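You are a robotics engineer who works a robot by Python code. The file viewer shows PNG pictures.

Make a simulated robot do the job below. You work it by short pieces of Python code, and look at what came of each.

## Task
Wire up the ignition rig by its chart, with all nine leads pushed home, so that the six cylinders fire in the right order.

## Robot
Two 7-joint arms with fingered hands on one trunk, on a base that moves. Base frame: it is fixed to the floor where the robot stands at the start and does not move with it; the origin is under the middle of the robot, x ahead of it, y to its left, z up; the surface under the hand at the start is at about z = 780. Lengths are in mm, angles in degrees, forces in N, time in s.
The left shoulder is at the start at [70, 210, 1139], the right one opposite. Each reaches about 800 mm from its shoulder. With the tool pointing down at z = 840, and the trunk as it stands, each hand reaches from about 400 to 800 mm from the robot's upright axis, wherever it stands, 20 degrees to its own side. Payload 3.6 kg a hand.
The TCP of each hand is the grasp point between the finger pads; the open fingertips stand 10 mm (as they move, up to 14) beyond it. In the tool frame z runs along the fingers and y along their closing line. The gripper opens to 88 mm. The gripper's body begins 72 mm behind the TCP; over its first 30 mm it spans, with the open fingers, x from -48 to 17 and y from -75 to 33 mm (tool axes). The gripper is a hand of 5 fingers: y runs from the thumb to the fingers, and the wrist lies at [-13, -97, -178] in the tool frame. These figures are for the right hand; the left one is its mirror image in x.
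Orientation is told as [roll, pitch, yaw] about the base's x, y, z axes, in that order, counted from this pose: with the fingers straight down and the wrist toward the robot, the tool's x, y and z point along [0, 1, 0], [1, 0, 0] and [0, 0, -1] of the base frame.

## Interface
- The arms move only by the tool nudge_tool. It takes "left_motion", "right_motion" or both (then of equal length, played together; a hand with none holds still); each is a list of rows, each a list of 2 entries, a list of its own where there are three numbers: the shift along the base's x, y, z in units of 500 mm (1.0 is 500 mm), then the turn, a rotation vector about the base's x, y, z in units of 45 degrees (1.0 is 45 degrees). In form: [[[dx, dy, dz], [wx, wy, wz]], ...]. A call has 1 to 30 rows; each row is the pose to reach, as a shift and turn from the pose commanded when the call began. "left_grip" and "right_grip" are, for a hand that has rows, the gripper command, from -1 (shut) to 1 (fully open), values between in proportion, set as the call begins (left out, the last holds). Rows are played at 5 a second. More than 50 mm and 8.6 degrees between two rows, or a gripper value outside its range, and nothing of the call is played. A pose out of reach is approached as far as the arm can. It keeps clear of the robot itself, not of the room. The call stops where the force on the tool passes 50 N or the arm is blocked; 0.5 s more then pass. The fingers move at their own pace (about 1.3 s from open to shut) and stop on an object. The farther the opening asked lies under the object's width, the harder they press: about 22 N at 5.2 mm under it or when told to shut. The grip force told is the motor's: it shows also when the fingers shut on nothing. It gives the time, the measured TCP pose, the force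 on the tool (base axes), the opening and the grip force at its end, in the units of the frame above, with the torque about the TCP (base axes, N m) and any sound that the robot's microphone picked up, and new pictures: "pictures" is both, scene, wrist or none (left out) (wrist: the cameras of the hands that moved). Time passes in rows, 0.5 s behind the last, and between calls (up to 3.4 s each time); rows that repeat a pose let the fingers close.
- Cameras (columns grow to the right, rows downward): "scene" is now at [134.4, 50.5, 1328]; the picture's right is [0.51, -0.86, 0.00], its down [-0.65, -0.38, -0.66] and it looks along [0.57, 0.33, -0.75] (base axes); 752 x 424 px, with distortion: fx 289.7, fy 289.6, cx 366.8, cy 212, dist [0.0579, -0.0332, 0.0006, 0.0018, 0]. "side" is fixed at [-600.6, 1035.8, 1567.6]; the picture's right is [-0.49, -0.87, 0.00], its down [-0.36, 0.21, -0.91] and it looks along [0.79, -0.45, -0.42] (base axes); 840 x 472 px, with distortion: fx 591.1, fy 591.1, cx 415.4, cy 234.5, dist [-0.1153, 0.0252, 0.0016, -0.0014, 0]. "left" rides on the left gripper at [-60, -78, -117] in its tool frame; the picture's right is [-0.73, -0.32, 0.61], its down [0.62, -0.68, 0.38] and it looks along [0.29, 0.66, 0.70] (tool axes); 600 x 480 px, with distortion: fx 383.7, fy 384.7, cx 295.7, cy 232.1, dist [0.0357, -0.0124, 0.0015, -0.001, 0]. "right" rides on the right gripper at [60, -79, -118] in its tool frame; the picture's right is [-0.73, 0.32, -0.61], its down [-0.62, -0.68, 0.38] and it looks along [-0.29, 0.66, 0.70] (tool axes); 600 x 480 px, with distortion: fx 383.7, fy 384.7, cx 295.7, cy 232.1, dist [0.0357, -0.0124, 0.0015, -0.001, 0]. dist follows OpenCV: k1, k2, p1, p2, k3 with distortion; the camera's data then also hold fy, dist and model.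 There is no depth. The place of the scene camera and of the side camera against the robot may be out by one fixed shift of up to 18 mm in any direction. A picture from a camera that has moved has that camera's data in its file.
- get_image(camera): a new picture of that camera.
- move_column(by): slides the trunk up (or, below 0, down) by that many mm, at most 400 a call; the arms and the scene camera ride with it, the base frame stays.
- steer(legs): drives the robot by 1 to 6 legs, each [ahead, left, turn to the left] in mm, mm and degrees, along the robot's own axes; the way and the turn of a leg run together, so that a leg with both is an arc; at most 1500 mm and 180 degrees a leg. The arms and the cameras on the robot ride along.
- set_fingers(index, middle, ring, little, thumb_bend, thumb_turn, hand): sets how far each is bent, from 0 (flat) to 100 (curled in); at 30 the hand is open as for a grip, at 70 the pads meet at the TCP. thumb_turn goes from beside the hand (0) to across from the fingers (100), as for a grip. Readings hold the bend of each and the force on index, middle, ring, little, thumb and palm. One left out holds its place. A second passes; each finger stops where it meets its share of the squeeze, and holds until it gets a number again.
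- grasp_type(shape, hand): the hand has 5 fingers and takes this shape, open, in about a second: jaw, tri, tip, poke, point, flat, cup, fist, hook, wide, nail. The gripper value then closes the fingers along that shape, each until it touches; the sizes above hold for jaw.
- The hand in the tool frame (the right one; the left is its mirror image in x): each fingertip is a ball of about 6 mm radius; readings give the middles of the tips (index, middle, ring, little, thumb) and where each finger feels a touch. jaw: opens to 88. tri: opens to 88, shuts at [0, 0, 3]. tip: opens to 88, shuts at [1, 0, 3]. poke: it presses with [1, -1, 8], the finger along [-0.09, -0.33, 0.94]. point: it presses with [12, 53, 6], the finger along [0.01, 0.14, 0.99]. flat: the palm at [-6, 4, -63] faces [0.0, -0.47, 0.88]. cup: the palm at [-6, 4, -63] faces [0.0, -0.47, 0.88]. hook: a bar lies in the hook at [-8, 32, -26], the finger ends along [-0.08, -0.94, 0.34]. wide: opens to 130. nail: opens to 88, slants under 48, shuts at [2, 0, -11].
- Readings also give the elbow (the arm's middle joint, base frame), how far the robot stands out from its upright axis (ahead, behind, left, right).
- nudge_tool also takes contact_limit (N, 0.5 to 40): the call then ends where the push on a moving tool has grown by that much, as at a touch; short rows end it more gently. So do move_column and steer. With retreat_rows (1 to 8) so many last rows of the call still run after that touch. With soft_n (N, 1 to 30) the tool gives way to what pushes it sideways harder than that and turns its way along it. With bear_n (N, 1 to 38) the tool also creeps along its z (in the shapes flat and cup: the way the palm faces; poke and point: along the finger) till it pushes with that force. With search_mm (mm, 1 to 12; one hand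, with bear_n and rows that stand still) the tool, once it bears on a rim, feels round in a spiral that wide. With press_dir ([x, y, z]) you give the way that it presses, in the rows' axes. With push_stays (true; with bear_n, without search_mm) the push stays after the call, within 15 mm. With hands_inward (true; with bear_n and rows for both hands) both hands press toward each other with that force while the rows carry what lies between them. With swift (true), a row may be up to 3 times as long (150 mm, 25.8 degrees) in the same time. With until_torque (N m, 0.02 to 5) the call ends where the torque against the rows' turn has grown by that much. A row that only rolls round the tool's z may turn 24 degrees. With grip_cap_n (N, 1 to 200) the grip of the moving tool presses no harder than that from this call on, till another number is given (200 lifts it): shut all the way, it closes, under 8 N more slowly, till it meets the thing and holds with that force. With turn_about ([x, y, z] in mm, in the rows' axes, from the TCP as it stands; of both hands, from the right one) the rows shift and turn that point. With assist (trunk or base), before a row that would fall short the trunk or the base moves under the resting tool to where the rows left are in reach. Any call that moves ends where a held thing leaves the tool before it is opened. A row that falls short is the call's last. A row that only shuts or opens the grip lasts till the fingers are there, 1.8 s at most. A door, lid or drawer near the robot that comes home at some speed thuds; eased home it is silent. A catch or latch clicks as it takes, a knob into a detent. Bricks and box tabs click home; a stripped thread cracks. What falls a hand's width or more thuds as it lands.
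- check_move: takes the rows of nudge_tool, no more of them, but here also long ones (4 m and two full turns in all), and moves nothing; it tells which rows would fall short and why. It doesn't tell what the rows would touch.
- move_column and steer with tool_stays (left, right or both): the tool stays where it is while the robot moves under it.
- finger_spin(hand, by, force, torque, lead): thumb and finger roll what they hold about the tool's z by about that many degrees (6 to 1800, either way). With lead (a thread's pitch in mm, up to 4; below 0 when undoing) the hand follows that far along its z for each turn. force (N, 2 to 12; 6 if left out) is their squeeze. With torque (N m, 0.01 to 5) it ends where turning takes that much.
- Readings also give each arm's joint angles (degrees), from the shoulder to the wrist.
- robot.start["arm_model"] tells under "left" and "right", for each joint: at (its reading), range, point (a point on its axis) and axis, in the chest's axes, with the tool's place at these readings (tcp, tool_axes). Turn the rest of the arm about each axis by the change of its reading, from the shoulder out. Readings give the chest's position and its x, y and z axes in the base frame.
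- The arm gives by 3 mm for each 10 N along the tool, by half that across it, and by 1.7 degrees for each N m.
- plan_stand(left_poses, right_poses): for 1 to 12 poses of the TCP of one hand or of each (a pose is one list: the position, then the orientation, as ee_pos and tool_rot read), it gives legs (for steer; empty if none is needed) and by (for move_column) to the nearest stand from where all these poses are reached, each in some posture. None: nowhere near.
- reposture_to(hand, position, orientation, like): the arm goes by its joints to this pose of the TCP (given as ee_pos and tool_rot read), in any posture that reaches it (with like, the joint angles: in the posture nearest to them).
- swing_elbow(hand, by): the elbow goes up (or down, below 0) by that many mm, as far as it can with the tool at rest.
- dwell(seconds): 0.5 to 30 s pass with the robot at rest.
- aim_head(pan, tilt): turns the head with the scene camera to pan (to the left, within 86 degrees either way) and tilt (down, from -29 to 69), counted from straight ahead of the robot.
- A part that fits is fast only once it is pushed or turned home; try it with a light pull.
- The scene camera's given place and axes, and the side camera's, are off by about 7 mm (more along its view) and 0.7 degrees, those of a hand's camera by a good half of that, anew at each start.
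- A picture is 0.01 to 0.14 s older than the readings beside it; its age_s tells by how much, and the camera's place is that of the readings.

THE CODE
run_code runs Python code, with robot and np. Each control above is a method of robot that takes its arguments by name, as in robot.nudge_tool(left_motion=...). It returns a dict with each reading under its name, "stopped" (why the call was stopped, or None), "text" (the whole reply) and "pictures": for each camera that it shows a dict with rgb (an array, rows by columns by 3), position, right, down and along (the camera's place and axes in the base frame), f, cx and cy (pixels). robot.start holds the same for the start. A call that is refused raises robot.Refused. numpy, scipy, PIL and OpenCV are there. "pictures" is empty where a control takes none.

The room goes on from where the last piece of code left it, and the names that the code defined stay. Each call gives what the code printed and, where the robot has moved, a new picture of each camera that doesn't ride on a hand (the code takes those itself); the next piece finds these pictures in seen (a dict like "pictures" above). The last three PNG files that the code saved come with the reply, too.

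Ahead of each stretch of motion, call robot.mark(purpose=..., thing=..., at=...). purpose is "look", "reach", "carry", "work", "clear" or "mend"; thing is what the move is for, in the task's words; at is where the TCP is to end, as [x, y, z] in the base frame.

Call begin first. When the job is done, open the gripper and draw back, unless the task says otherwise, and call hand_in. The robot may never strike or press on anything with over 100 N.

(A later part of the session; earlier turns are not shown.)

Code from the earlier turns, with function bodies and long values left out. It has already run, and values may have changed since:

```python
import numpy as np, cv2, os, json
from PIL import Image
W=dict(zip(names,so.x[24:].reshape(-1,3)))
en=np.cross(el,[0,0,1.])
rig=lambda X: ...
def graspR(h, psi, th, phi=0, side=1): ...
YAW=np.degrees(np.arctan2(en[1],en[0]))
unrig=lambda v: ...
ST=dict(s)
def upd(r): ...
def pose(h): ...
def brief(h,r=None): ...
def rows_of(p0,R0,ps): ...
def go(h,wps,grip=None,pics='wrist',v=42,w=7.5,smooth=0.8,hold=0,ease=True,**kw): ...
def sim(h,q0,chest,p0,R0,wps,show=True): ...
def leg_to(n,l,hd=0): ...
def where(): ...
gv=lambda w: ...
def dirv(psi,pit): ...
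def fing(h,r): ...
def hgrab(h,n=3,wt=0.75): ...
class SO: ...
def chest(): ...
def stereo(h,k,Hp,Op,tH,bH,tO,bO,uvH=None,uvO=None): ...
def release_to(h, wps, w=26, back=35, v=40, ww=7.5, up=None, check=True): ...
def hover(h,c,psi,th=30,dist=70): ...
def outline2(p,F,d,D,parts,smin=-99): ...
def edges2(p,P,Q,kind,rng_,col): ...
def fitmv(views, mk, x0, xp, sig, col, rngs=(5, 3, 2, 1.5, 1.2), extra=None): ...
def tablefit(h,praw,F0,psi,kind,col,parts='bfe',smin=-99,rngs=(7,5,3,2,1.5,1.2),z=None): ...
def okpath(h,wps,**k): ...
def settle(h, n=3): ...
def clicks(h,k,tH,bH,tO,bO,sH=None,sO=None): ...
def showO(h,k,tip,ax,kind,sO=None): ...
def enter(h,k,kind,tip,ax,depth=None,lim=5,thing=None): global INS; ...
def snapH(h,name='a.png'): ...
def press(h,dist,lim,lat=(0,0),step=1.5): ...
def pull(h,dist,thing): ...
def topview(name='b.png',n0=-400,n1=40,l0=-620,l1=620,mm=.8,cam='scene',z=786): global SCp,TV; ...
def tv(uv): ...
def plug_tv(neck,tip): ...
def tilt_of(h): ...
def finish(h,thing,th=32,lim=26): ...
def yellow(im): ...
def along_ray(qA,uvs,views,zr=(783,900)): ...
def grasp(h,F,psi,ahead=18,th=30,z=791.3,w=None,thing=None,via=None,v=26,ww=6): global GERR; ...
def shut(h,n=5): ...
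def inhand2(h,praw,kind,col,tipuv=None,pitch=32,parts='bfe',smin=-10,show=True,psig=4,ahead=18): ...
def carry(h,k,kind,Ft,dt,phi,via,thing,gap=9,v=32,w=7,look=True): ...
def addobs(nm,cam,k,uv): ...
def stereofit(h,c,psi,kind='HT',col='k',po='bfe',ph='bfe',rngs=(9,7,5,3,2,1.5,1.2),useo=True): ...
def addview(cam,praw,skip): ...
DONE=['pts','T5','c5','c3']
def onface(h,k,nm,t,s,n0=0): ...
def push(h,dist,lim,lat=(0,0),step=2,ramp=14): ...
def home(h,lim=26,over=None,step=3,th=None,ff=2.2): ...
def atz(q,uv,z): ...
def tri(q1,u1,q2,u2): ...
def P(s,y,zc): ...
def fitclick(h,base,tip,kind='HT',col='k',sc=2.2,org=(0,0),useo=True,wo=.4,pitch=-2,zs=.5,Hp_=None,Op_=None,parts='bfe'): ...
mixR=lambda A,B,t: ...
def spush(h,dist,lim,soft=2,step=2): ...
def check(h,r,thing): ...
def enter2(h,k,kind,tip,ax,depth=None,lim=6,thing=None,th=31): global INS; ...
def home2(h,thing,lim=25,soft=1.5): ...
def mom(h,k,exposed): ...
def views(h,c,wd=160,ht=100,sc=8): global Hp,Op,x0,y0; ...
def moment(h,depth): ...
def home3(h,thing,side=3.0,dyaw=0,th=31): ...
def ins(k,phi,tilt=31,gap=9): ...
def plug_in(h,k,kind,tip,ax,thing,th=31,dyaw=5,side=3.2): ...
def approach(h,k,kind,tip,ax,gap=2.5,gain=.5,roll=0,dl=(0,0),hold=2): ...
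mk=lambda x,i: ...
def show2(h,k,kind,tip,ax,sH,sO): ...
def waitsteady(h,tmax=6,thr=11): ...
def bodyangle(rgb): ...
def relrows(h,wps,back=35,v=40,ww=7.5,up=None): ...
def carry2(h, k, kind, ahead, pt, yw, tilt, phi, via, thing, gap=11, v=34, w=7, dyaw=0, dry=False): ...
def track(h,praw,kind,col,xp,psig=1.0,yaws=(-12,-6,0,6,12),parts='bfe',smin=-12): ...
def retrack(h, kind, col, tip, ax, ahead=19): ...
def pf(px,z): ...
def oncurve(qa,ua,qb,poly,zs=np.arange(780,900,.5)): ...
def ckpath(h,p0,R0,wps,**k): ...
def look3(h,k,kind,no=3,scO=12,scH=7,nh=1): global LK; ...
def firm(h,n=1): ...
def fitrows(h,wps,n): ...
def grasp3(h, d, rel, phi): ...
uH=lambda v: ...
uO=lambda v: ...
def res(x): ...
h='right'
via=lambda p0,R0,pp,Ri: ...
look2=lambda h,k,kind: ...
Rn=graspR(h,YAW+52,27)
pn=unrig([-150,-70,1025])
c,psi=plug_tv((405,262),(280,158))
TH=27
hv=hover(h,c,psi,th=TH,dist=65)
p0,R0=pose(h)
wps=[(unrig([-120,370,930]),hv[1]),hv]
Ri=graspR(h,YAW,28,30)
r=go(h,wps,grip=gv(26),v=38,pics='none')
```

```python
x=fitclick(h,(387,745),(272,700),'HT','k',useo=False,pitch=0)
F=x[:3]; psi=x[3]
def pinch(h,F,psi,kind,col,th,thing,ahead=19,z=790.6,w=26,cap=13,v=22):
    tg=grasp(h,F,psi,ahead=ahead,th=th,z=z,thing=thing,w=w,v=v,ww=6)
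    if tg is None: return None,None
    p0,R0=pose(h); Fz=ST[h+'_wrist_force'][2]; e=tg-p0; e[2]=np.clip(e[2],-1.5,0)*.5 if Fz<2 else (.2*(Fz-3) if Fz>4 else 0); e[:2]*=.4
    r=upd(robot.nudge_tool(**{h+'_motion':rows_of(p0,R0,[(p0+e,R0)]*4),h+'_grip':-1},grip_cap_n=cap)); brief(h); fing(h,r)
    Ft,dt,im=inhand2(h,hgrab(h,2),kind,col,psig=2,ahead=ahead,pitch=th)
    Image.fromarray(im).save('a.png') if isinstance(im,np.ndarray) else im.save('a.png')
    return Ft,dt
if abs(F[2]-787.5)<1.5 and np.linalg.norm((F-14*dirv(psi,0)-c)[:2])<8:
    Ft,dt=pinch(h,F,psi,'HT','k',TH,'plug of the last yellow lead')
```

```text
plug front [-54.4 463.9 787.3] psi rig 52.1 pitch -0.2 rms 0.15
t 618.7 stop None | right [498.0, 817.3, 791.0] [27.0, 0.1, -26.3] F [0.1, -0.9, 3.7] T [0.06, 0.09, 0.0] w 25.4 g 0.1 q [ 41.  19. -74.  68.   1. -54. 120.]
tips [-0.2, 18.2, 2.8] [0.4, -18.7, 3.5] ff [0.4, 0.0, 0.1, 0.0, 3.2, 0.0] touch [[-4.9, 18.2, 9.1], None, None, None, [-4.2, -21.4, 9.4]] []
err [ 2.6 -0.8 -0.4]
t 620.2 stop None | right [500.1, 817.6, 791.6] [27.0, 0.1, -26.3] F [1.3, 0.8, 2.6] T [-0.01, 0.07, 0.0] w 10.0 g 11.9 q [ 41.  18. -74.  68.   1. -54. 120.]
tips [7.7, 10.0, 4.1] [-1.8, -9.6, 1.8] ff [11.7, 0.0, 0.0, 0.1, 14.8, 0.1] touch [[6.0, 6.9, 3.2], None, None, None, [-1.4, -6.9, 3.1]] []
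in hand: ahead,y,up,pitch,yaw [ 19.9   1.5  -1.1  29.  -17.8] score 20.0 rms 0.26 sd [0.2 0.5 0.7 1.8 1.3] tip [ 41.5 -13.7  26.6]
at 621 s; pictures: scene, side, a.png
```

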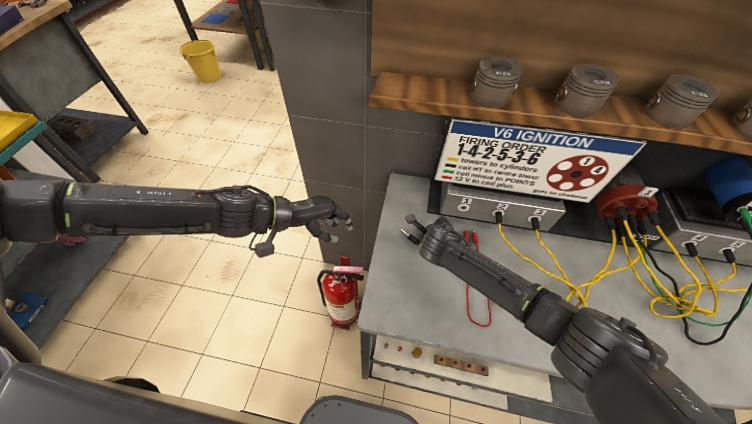

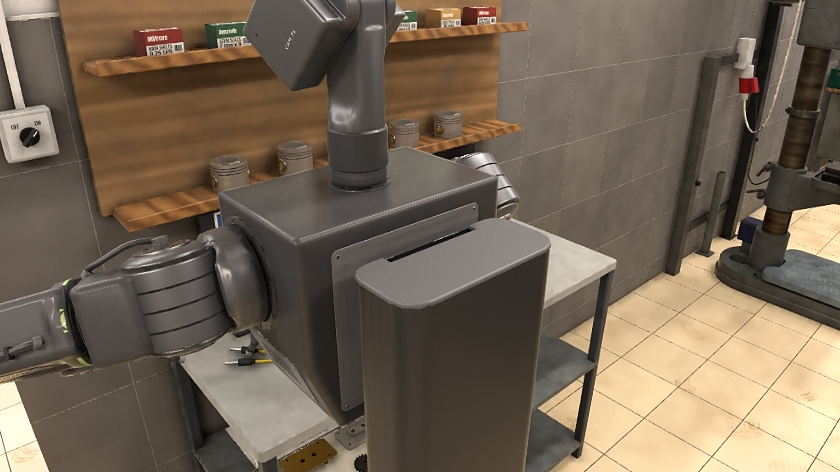

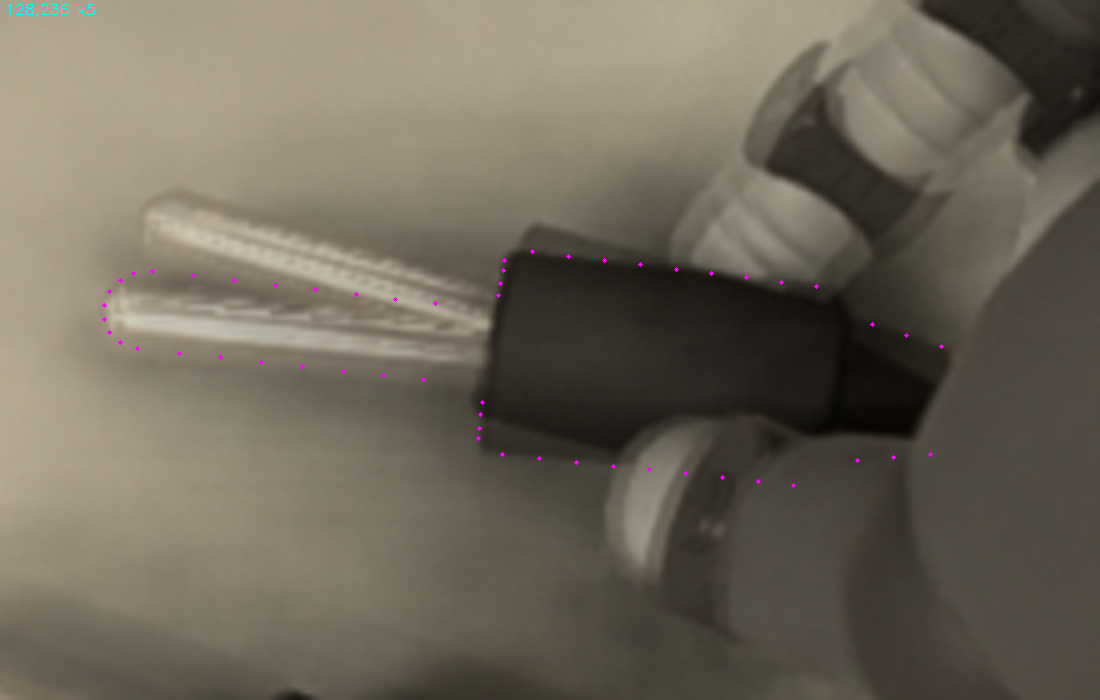

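```python
for i in range(2):
    r=upd(robot.dwell(seconds=0.6)); fing(h,r)
Ft,dt,im=inhand2(h,hgrab(h,2),'HT','k',psig=2,ahead=19,pitch=TH)
Image.fromarray(im).save('a.png') if isinstance(im,np.ndarray) else im.save('a.png')
```

```text
tips [0.1, 9.6, 2.5] [2.4, -11.9, 2.8] ff [8.5, 0.0, 0.1, 0.1, 6.6, 0.1] touch [[0.9, 7.7, 5.5], None, None, None, [2.7, -7.9, 3.2]] []
tips [0.1, 9.6, 2.5] [2.0, -12.0, 3.1] ff [7.8, 0.0, 0.0, 0.0, 6.0, 0.0] touch [[-0.3, 7.7, 5.3], None, None, None, [2.3, -9.0, 3.4]] []
in hand: ahead,y,up,pitch,yaw [19.9  0.4 -1.6 27.7  4.6] score 26.5 rms 0.10 sd [0.1 0.4 0.6 1.5 1. ] tip [43.8  4.4 27.2]
at 622 s; pictures: scene, side, a.png
```

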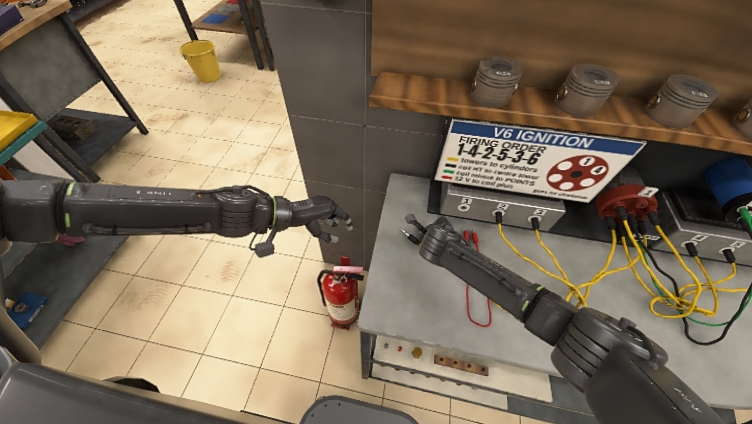

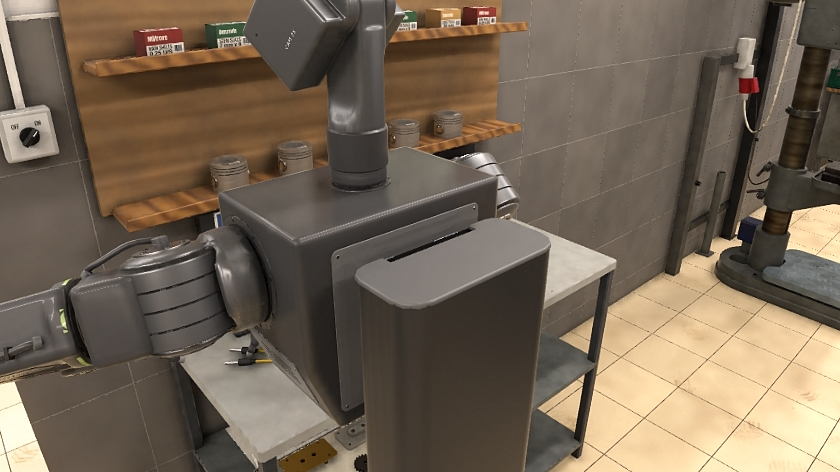

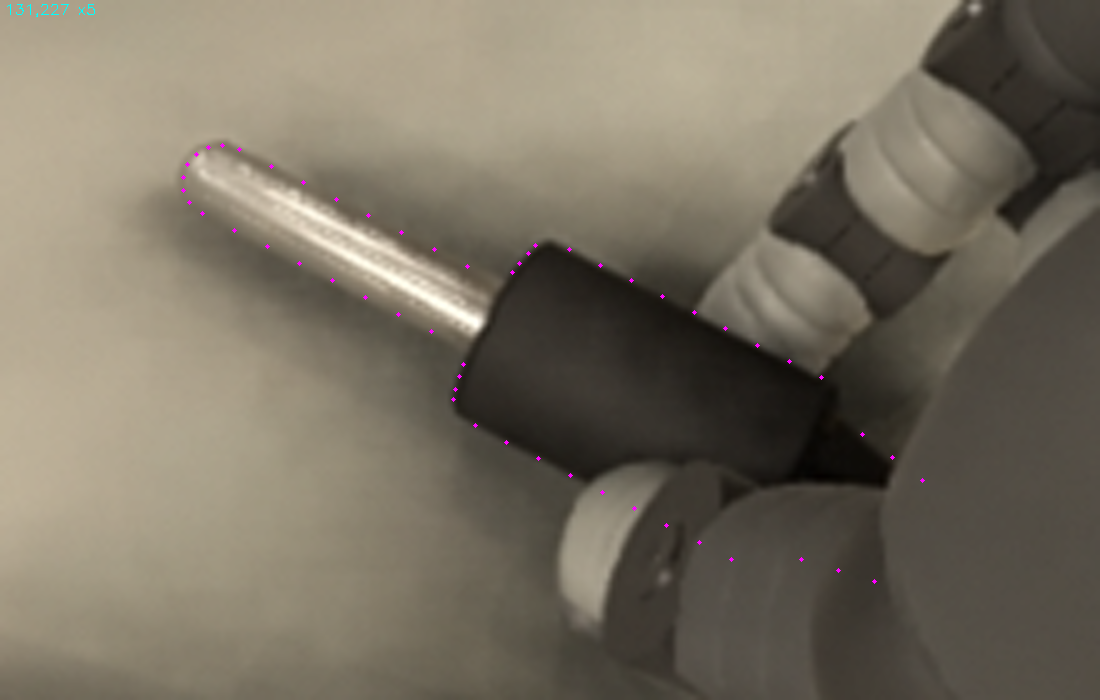

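```python
via=lambda p0,R0,pp,Ri:[(p0+[0,0,20]-8*dirv(psi,0),R0),(unrig([-92,405,835]),mixR(R0,Ri,.6))]
carry2(h,'c1','HT',19.9,25,0,28,30,via,'yellow lead to cylinder 1',gap=8,v=24,w=6);
```

```text
t 625.3 stop None | right [525.2, 730.4, 839.3] [27.9, 29.7, -78.6] F [0.2, -0.5, 0.2] T [0.05, 0.0, 0.0] w 9.8 g 5.6 q [ 37.  22. -50.  75.  20. -76. 144.]
tips [0.1, 10.5, 3.0] [0.8, -11.2, 1.2] ff [6.4, 0.0, 0.0, 0.1, 6.2, 0.1] touch [[0.7, 7.3, 3.1], None, None, None, [0.9, -8.2, 2.1]] []
at 625 s; pictures: scene, side, H.png, O.png
```

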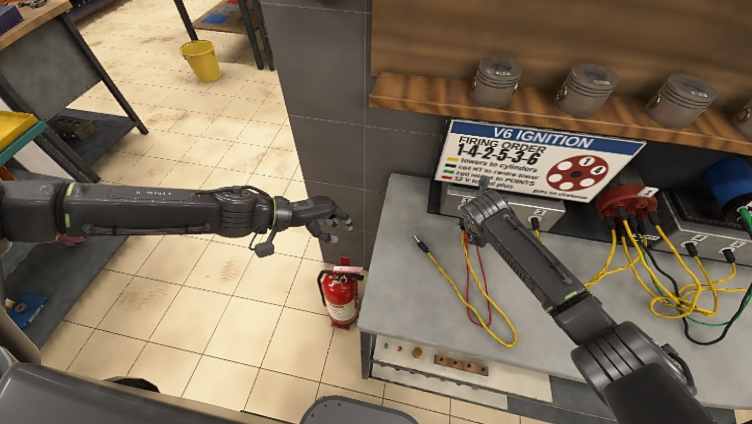

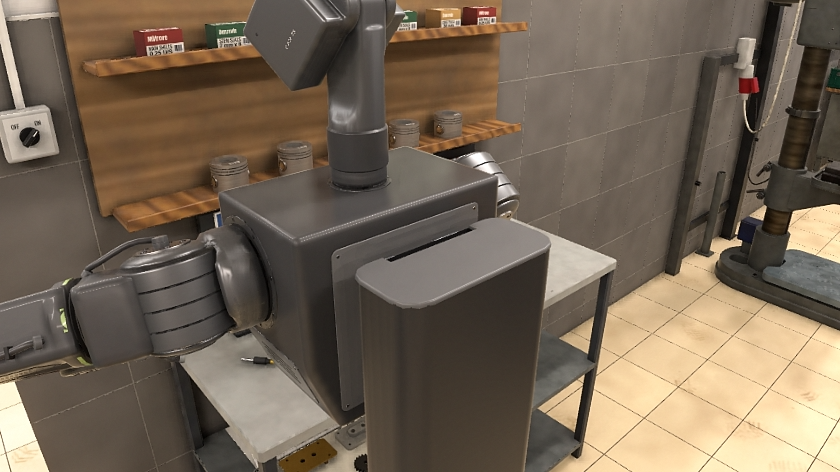

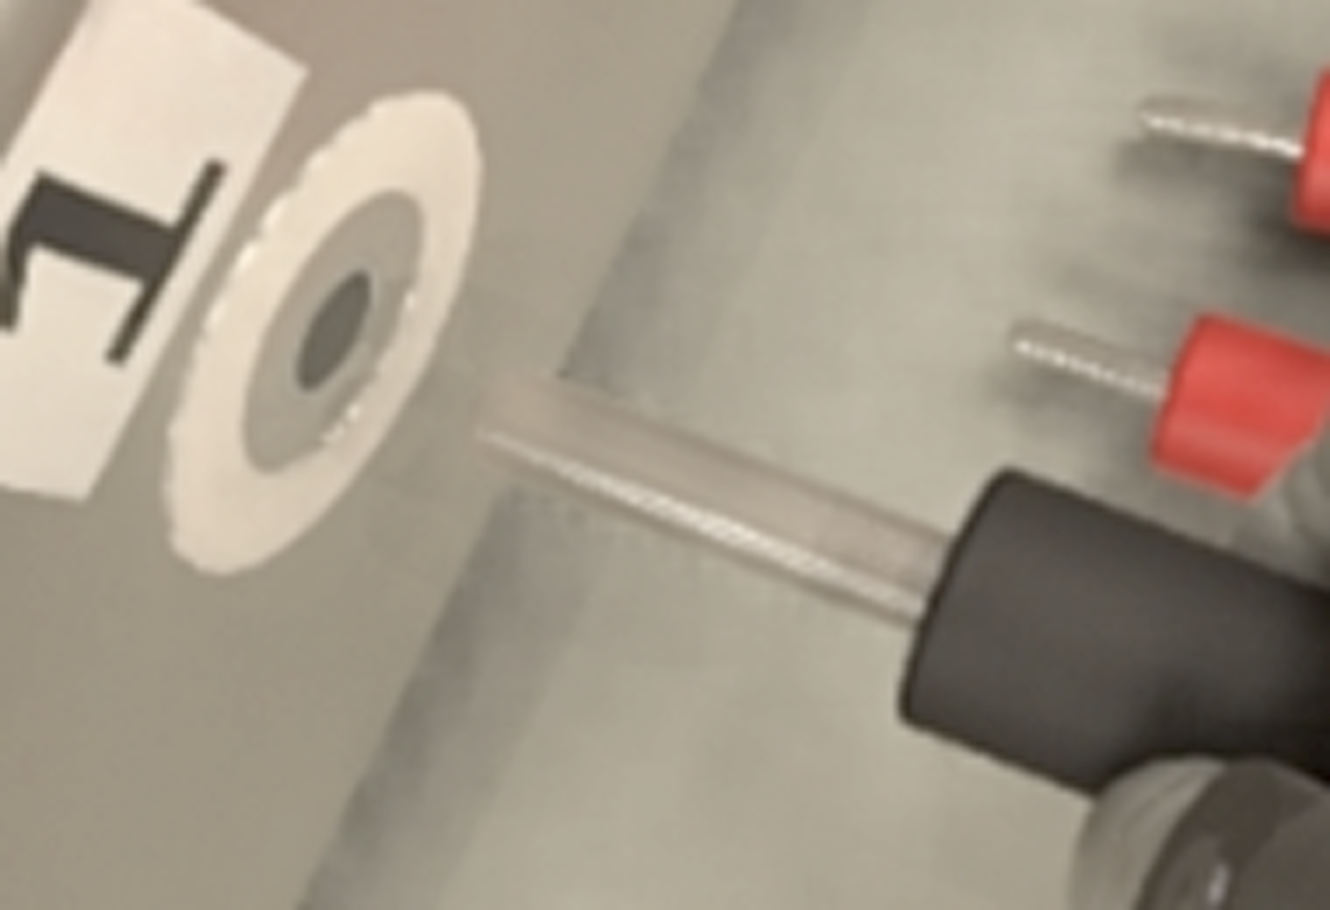

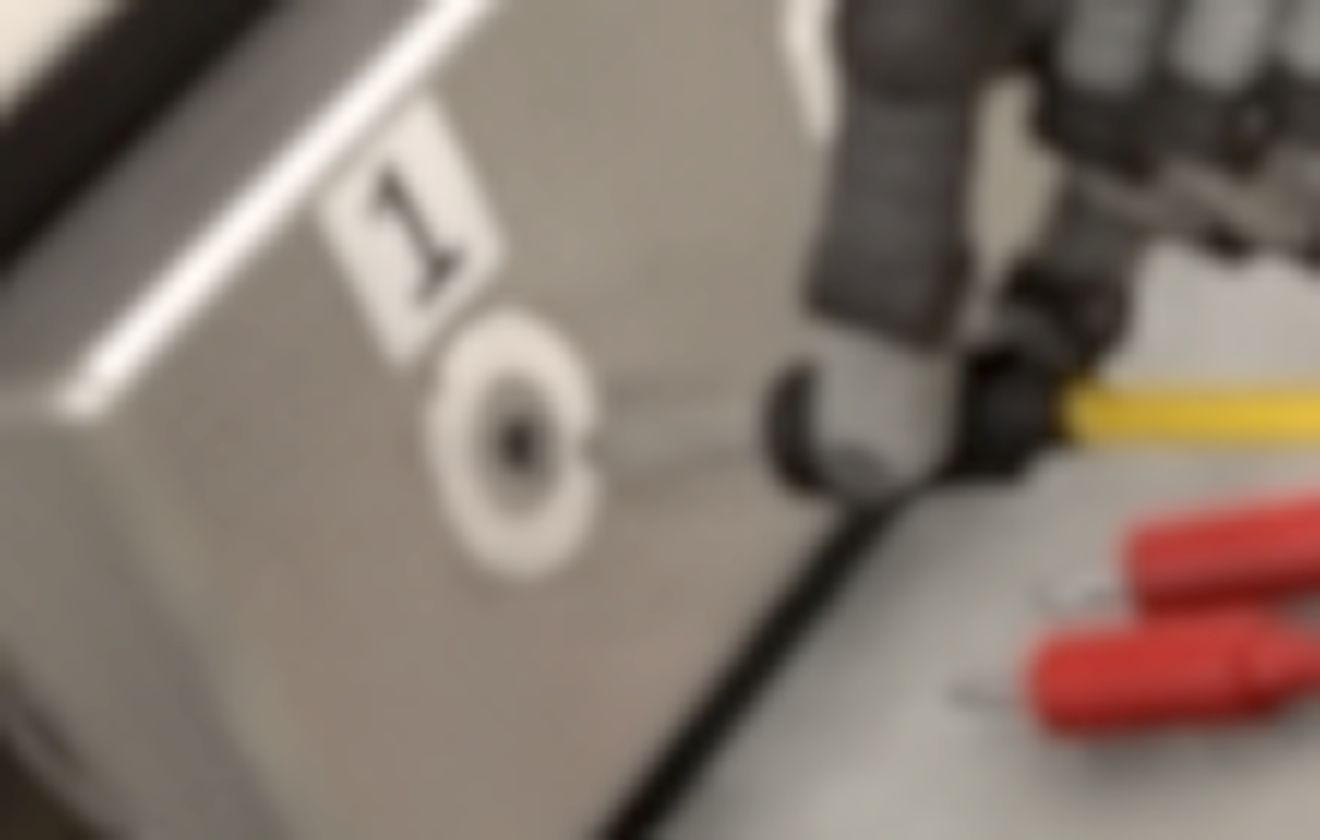

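View /tmp/H.png

```text
The path /tmp/H.png does not exist. Please provide a valid path.
```

```python
import inspect
import os; print(os.getcwd())
h='right'
Hp,Op=look3(h,'c1','HT')
brief(h)
```

```text
/workdir/runs/start0
t 625.3 stop None | right [525.2, 730.4, 839.3] [27.9, 29.7, -78.6] F [0.2, -0.5, 0.2] T [0.05, 0.0, 0.0] w 9.8 g 5.6 q [ 37.  22. -50.  75.  20. -76. 144.]
at 625 s; pictures: H.png, O.png
```

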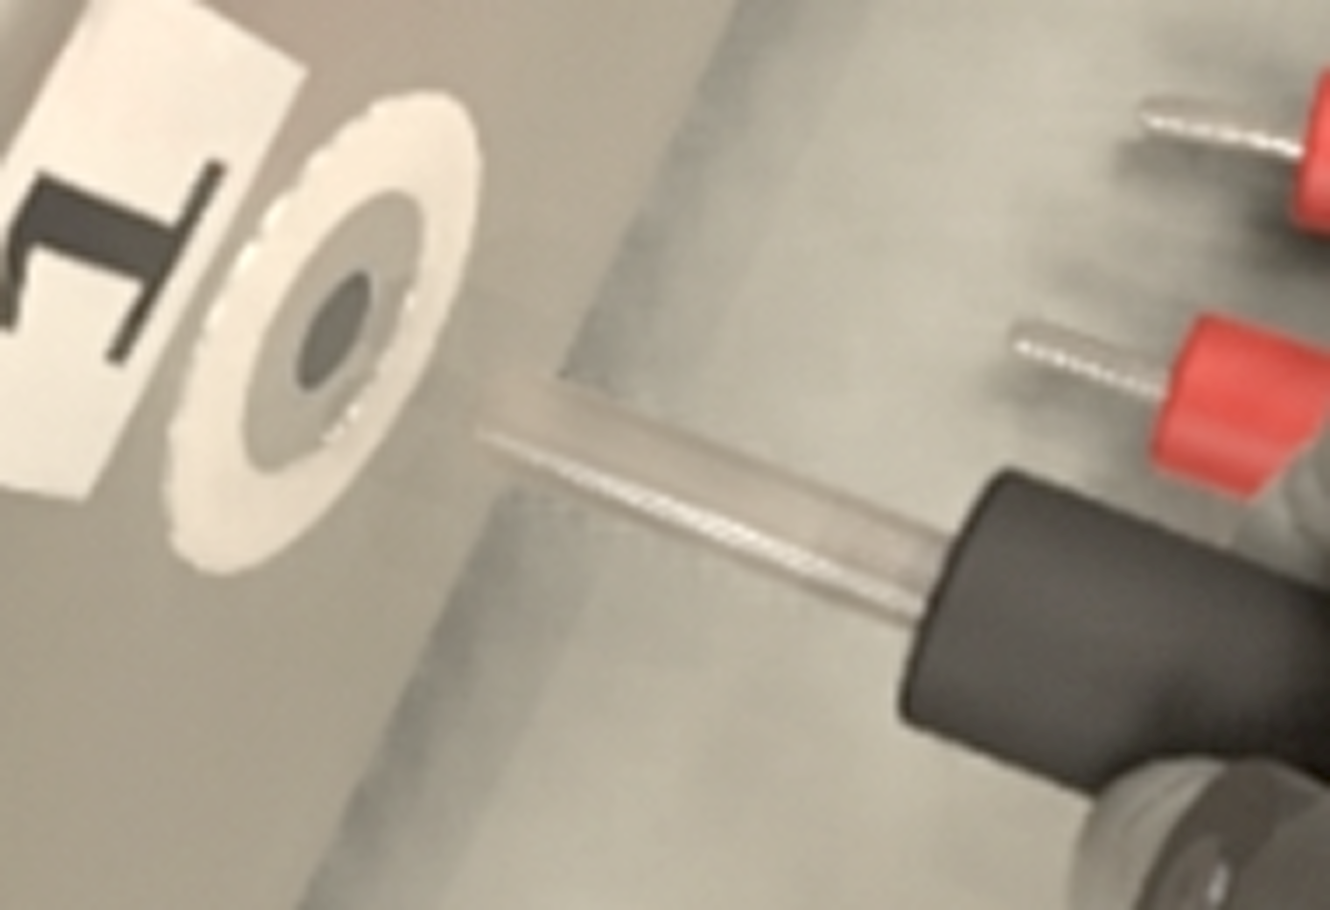

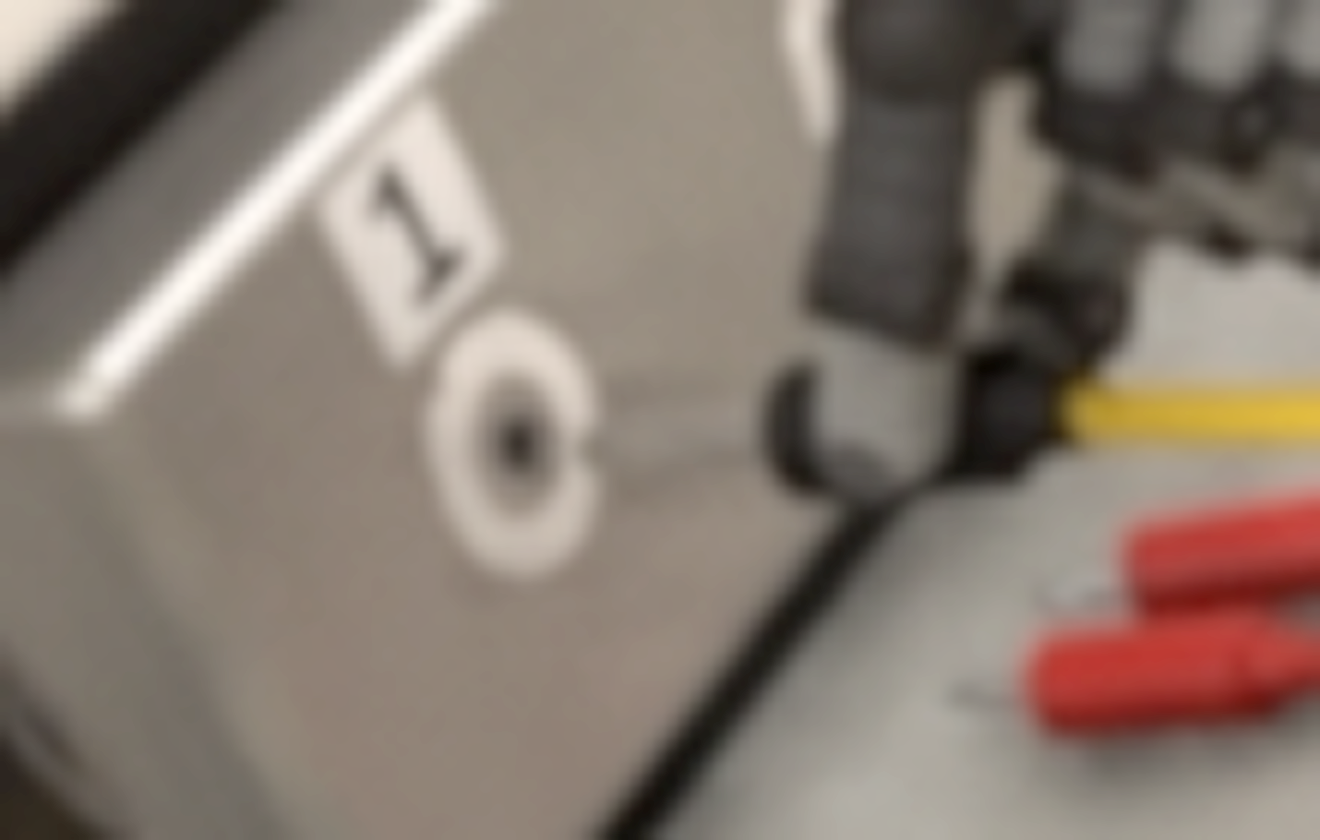

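```python
tip,ax=clicks(h,'c1',(474,400),(934,578),(575,440),(1068,412),sH=(335,330),sO=(517,443))
```

```text
anchor shifts [ 0.5 -0.5  0.2] [0.2 0.1 0.2] | tip-socket [-9.3  0.6  0. ] axis l,z [1.5 3. ] obs px resid [ 0.2 -0. ]
tool tip [43.8 -1.3 25.7] pitch 26.1 yaw -2.9
at 625 s; pictures: none, as the robot has not moved
```

```python
robot.mark(purpose='carry',thing='yellow lead to cylinder 1',at=(pose(h)[0]+6*en).tolist())
Hp,Op=approach(h,'c1','HT',tip,ax,gap=3,gain=0,hold=1)
```

```text
t 626.9 stop None | right [531.5, 730.3, 837.8] [28.0, 29.8, -78.6] F [-0.4, -0.4, -0.5] T [0.01, 0.04, 0.03] w 9.8 g 6.0 q [ 38.  22. -50.  73.  20. -75. 144.]
tips [0.1, 10.5, 3.0] [-0.6, -12.6, 1.6] ff [6.3, 0.1, 0.1, 0.0, 6.3, 0.0] touch [[-0.7, 7.7, 2.4], None, None, None, [1.0, -8.0, 3.8]] []
tracking [-0.1 -0.7 -1.5]
at 629 s; pictures: scene, side, H.png, O.png
```

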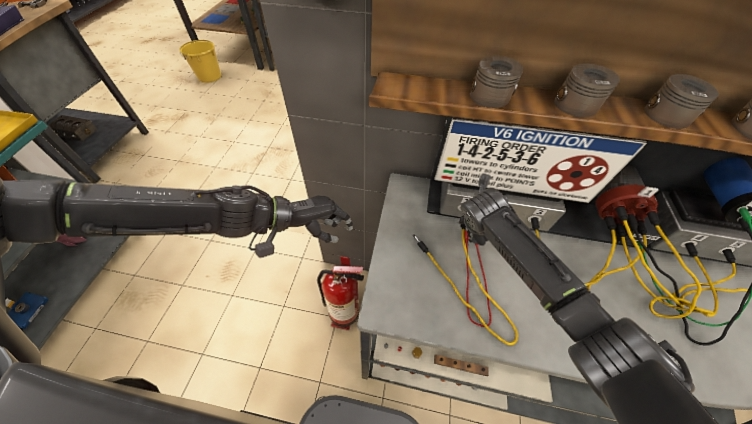

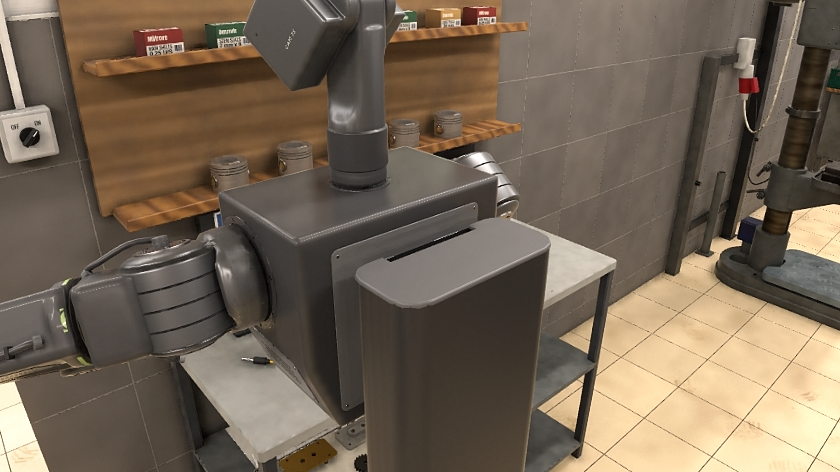

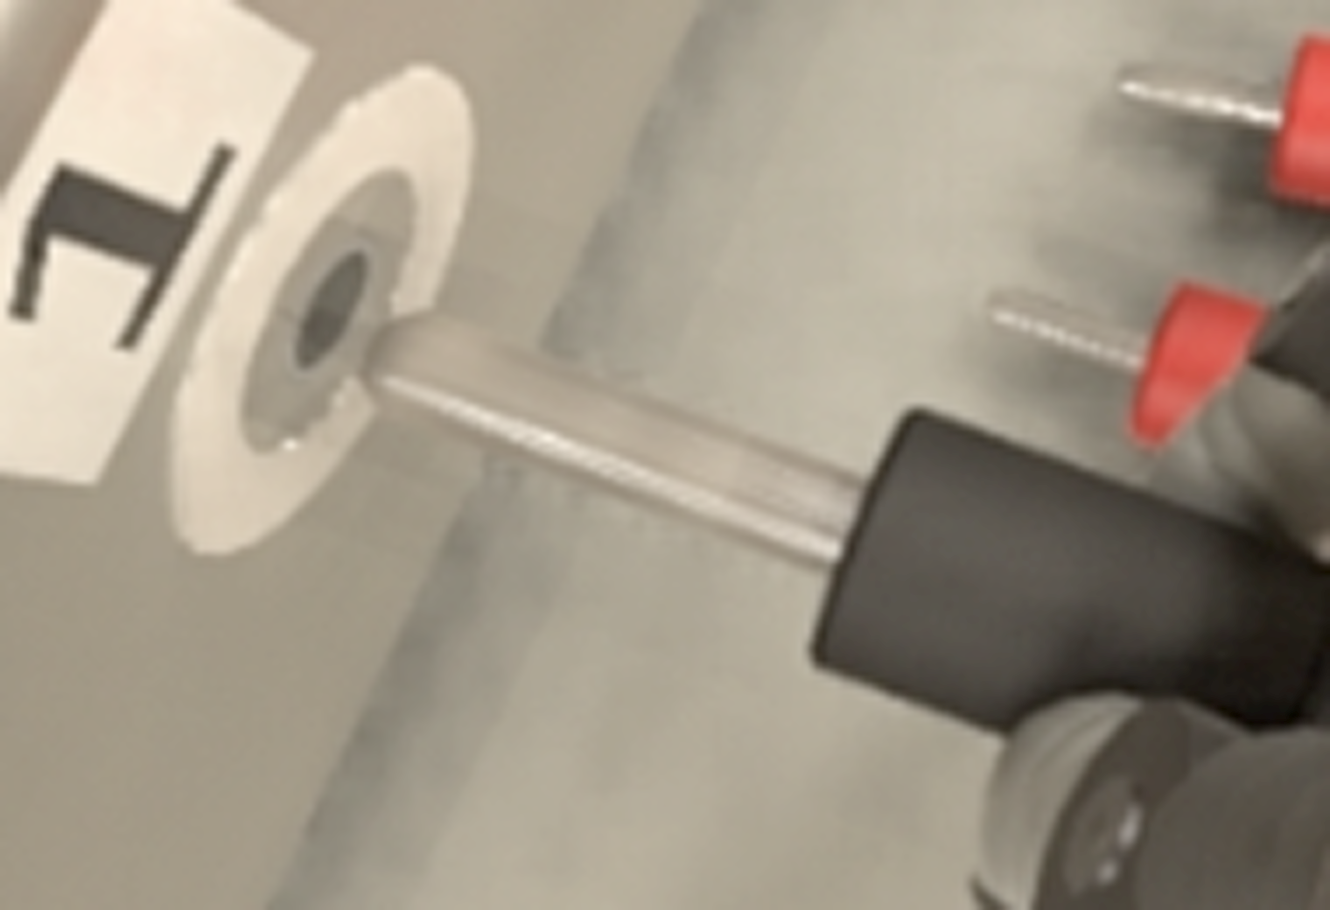

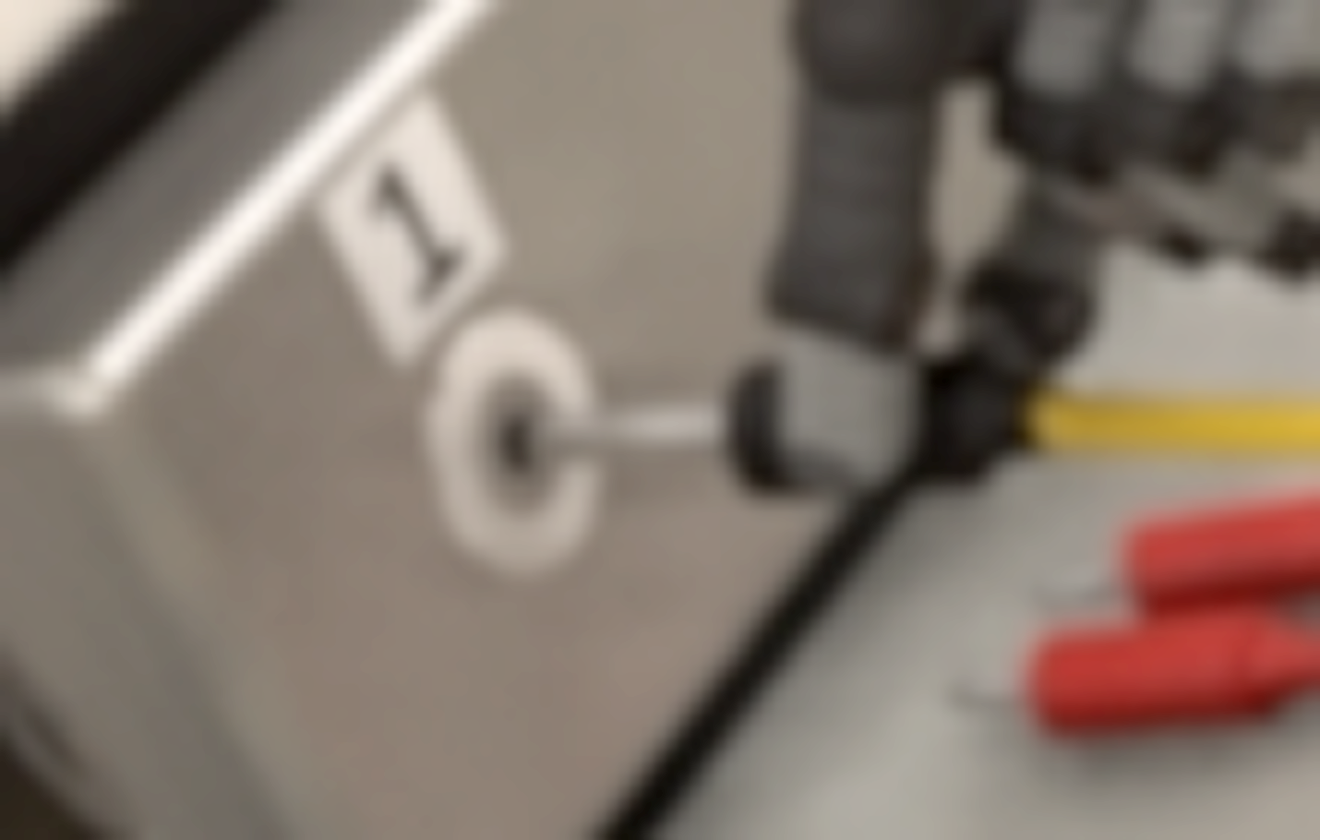

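```python
tip,ax=clicks(h,'c1',(366,348),(850,517),(535,433),(1032,424),sH=(331,309),sO=(517,441))
```

```text
anchor shifts [0.3 0.5 0.1] [ 0.1  0.1 -0. ] | tip-socket [-3.4  1.2  1.6] axis l,z [3.3 6.4] obs px resid [-0.5  0. ]
tool tip [44.7 -3.7 23.8] pitch 24.1 yaw -6.2
at 629 s; pictures: none, as the robot has not moved
```

```python
Hp,Op=look3(h,'c1','HT')
```

```text
at 629 s; pictures: H.png, O.png
```

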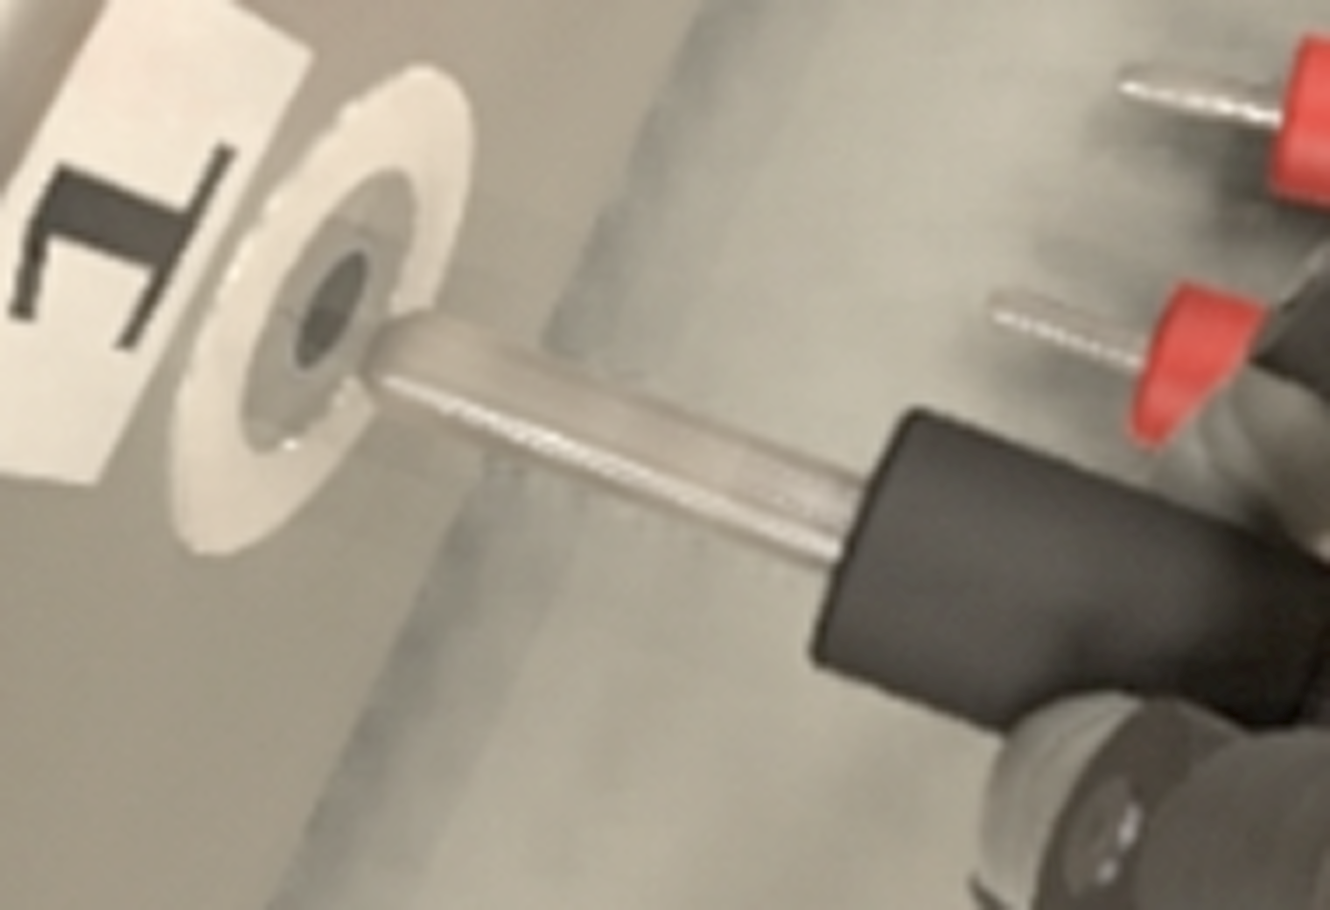

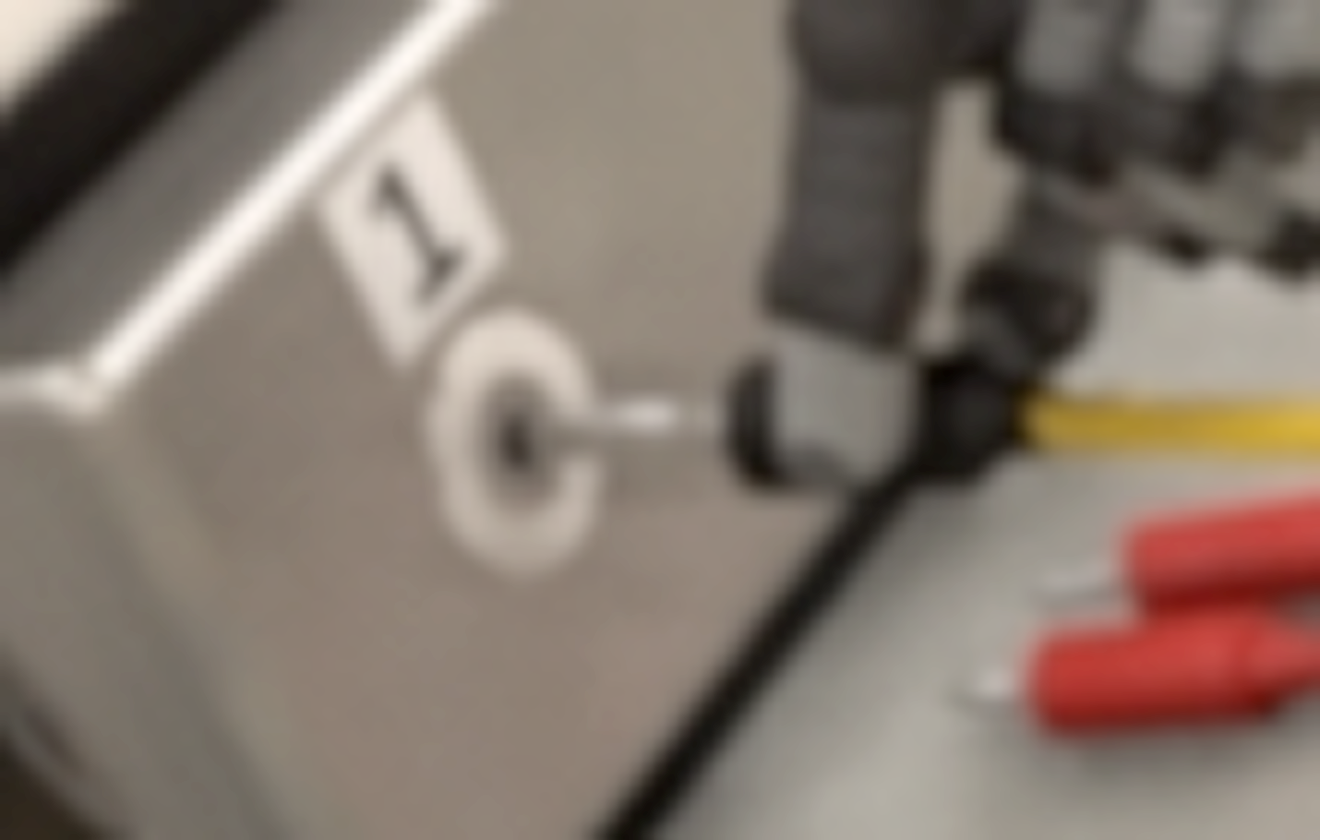

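```python
tip,ax=clicks(h,'c1',(366,348),(850,517),(535,435),(1032,424),sH=(331,309),sO=(517,441))
r=enter2(h,'c1','HT',tip,ax,thing='yellow lead at cylinder 1',lim=5,th=32)
Hp,Op=look3(h,'c1','HT')
```

```text
anchor shifts [0.3 0.5 0.1] [ 0.1  0.1 -0. ] | tip-socket [-3.4  1.2  1.4] axis l,z [3.3 6.2] obs px resid [-0.5  0. ]
tool tip [44.7 -3.6 24. ] pitch 24.3 yaw -6.0
t 632.5 stop stopped in row 11 (right hand): the force on the tool changed by as much as was asked; the commanded pose now lies on the row's line, as far along as the tool got | right [545.0, 735.0, 840.5] [31.6, 29.9, -78.6] F [-2.5, -3.0, -5.1] T [-0.02, 0.1, -0.15] w 9.8 g 12.7 q [ 39.  21. -51.  70.  17. -72. 147.]
tips [7.5, 9.4, 3.7] [3.1, -12.6, 2.9] ff [14.5, 0.0, 0.0, 0.1, 11.5, 0.1] touch [[6.7, 7.2, 4.4], None, None, None, [3.6, -8.5, 2.0]] []
depth 11.2 to home [18.8 -0.1  1.6] F rig [-3.1 -2.4 -5.1] tilt 32
at 633 s; pictures: scene, side, H.png, O.png
```

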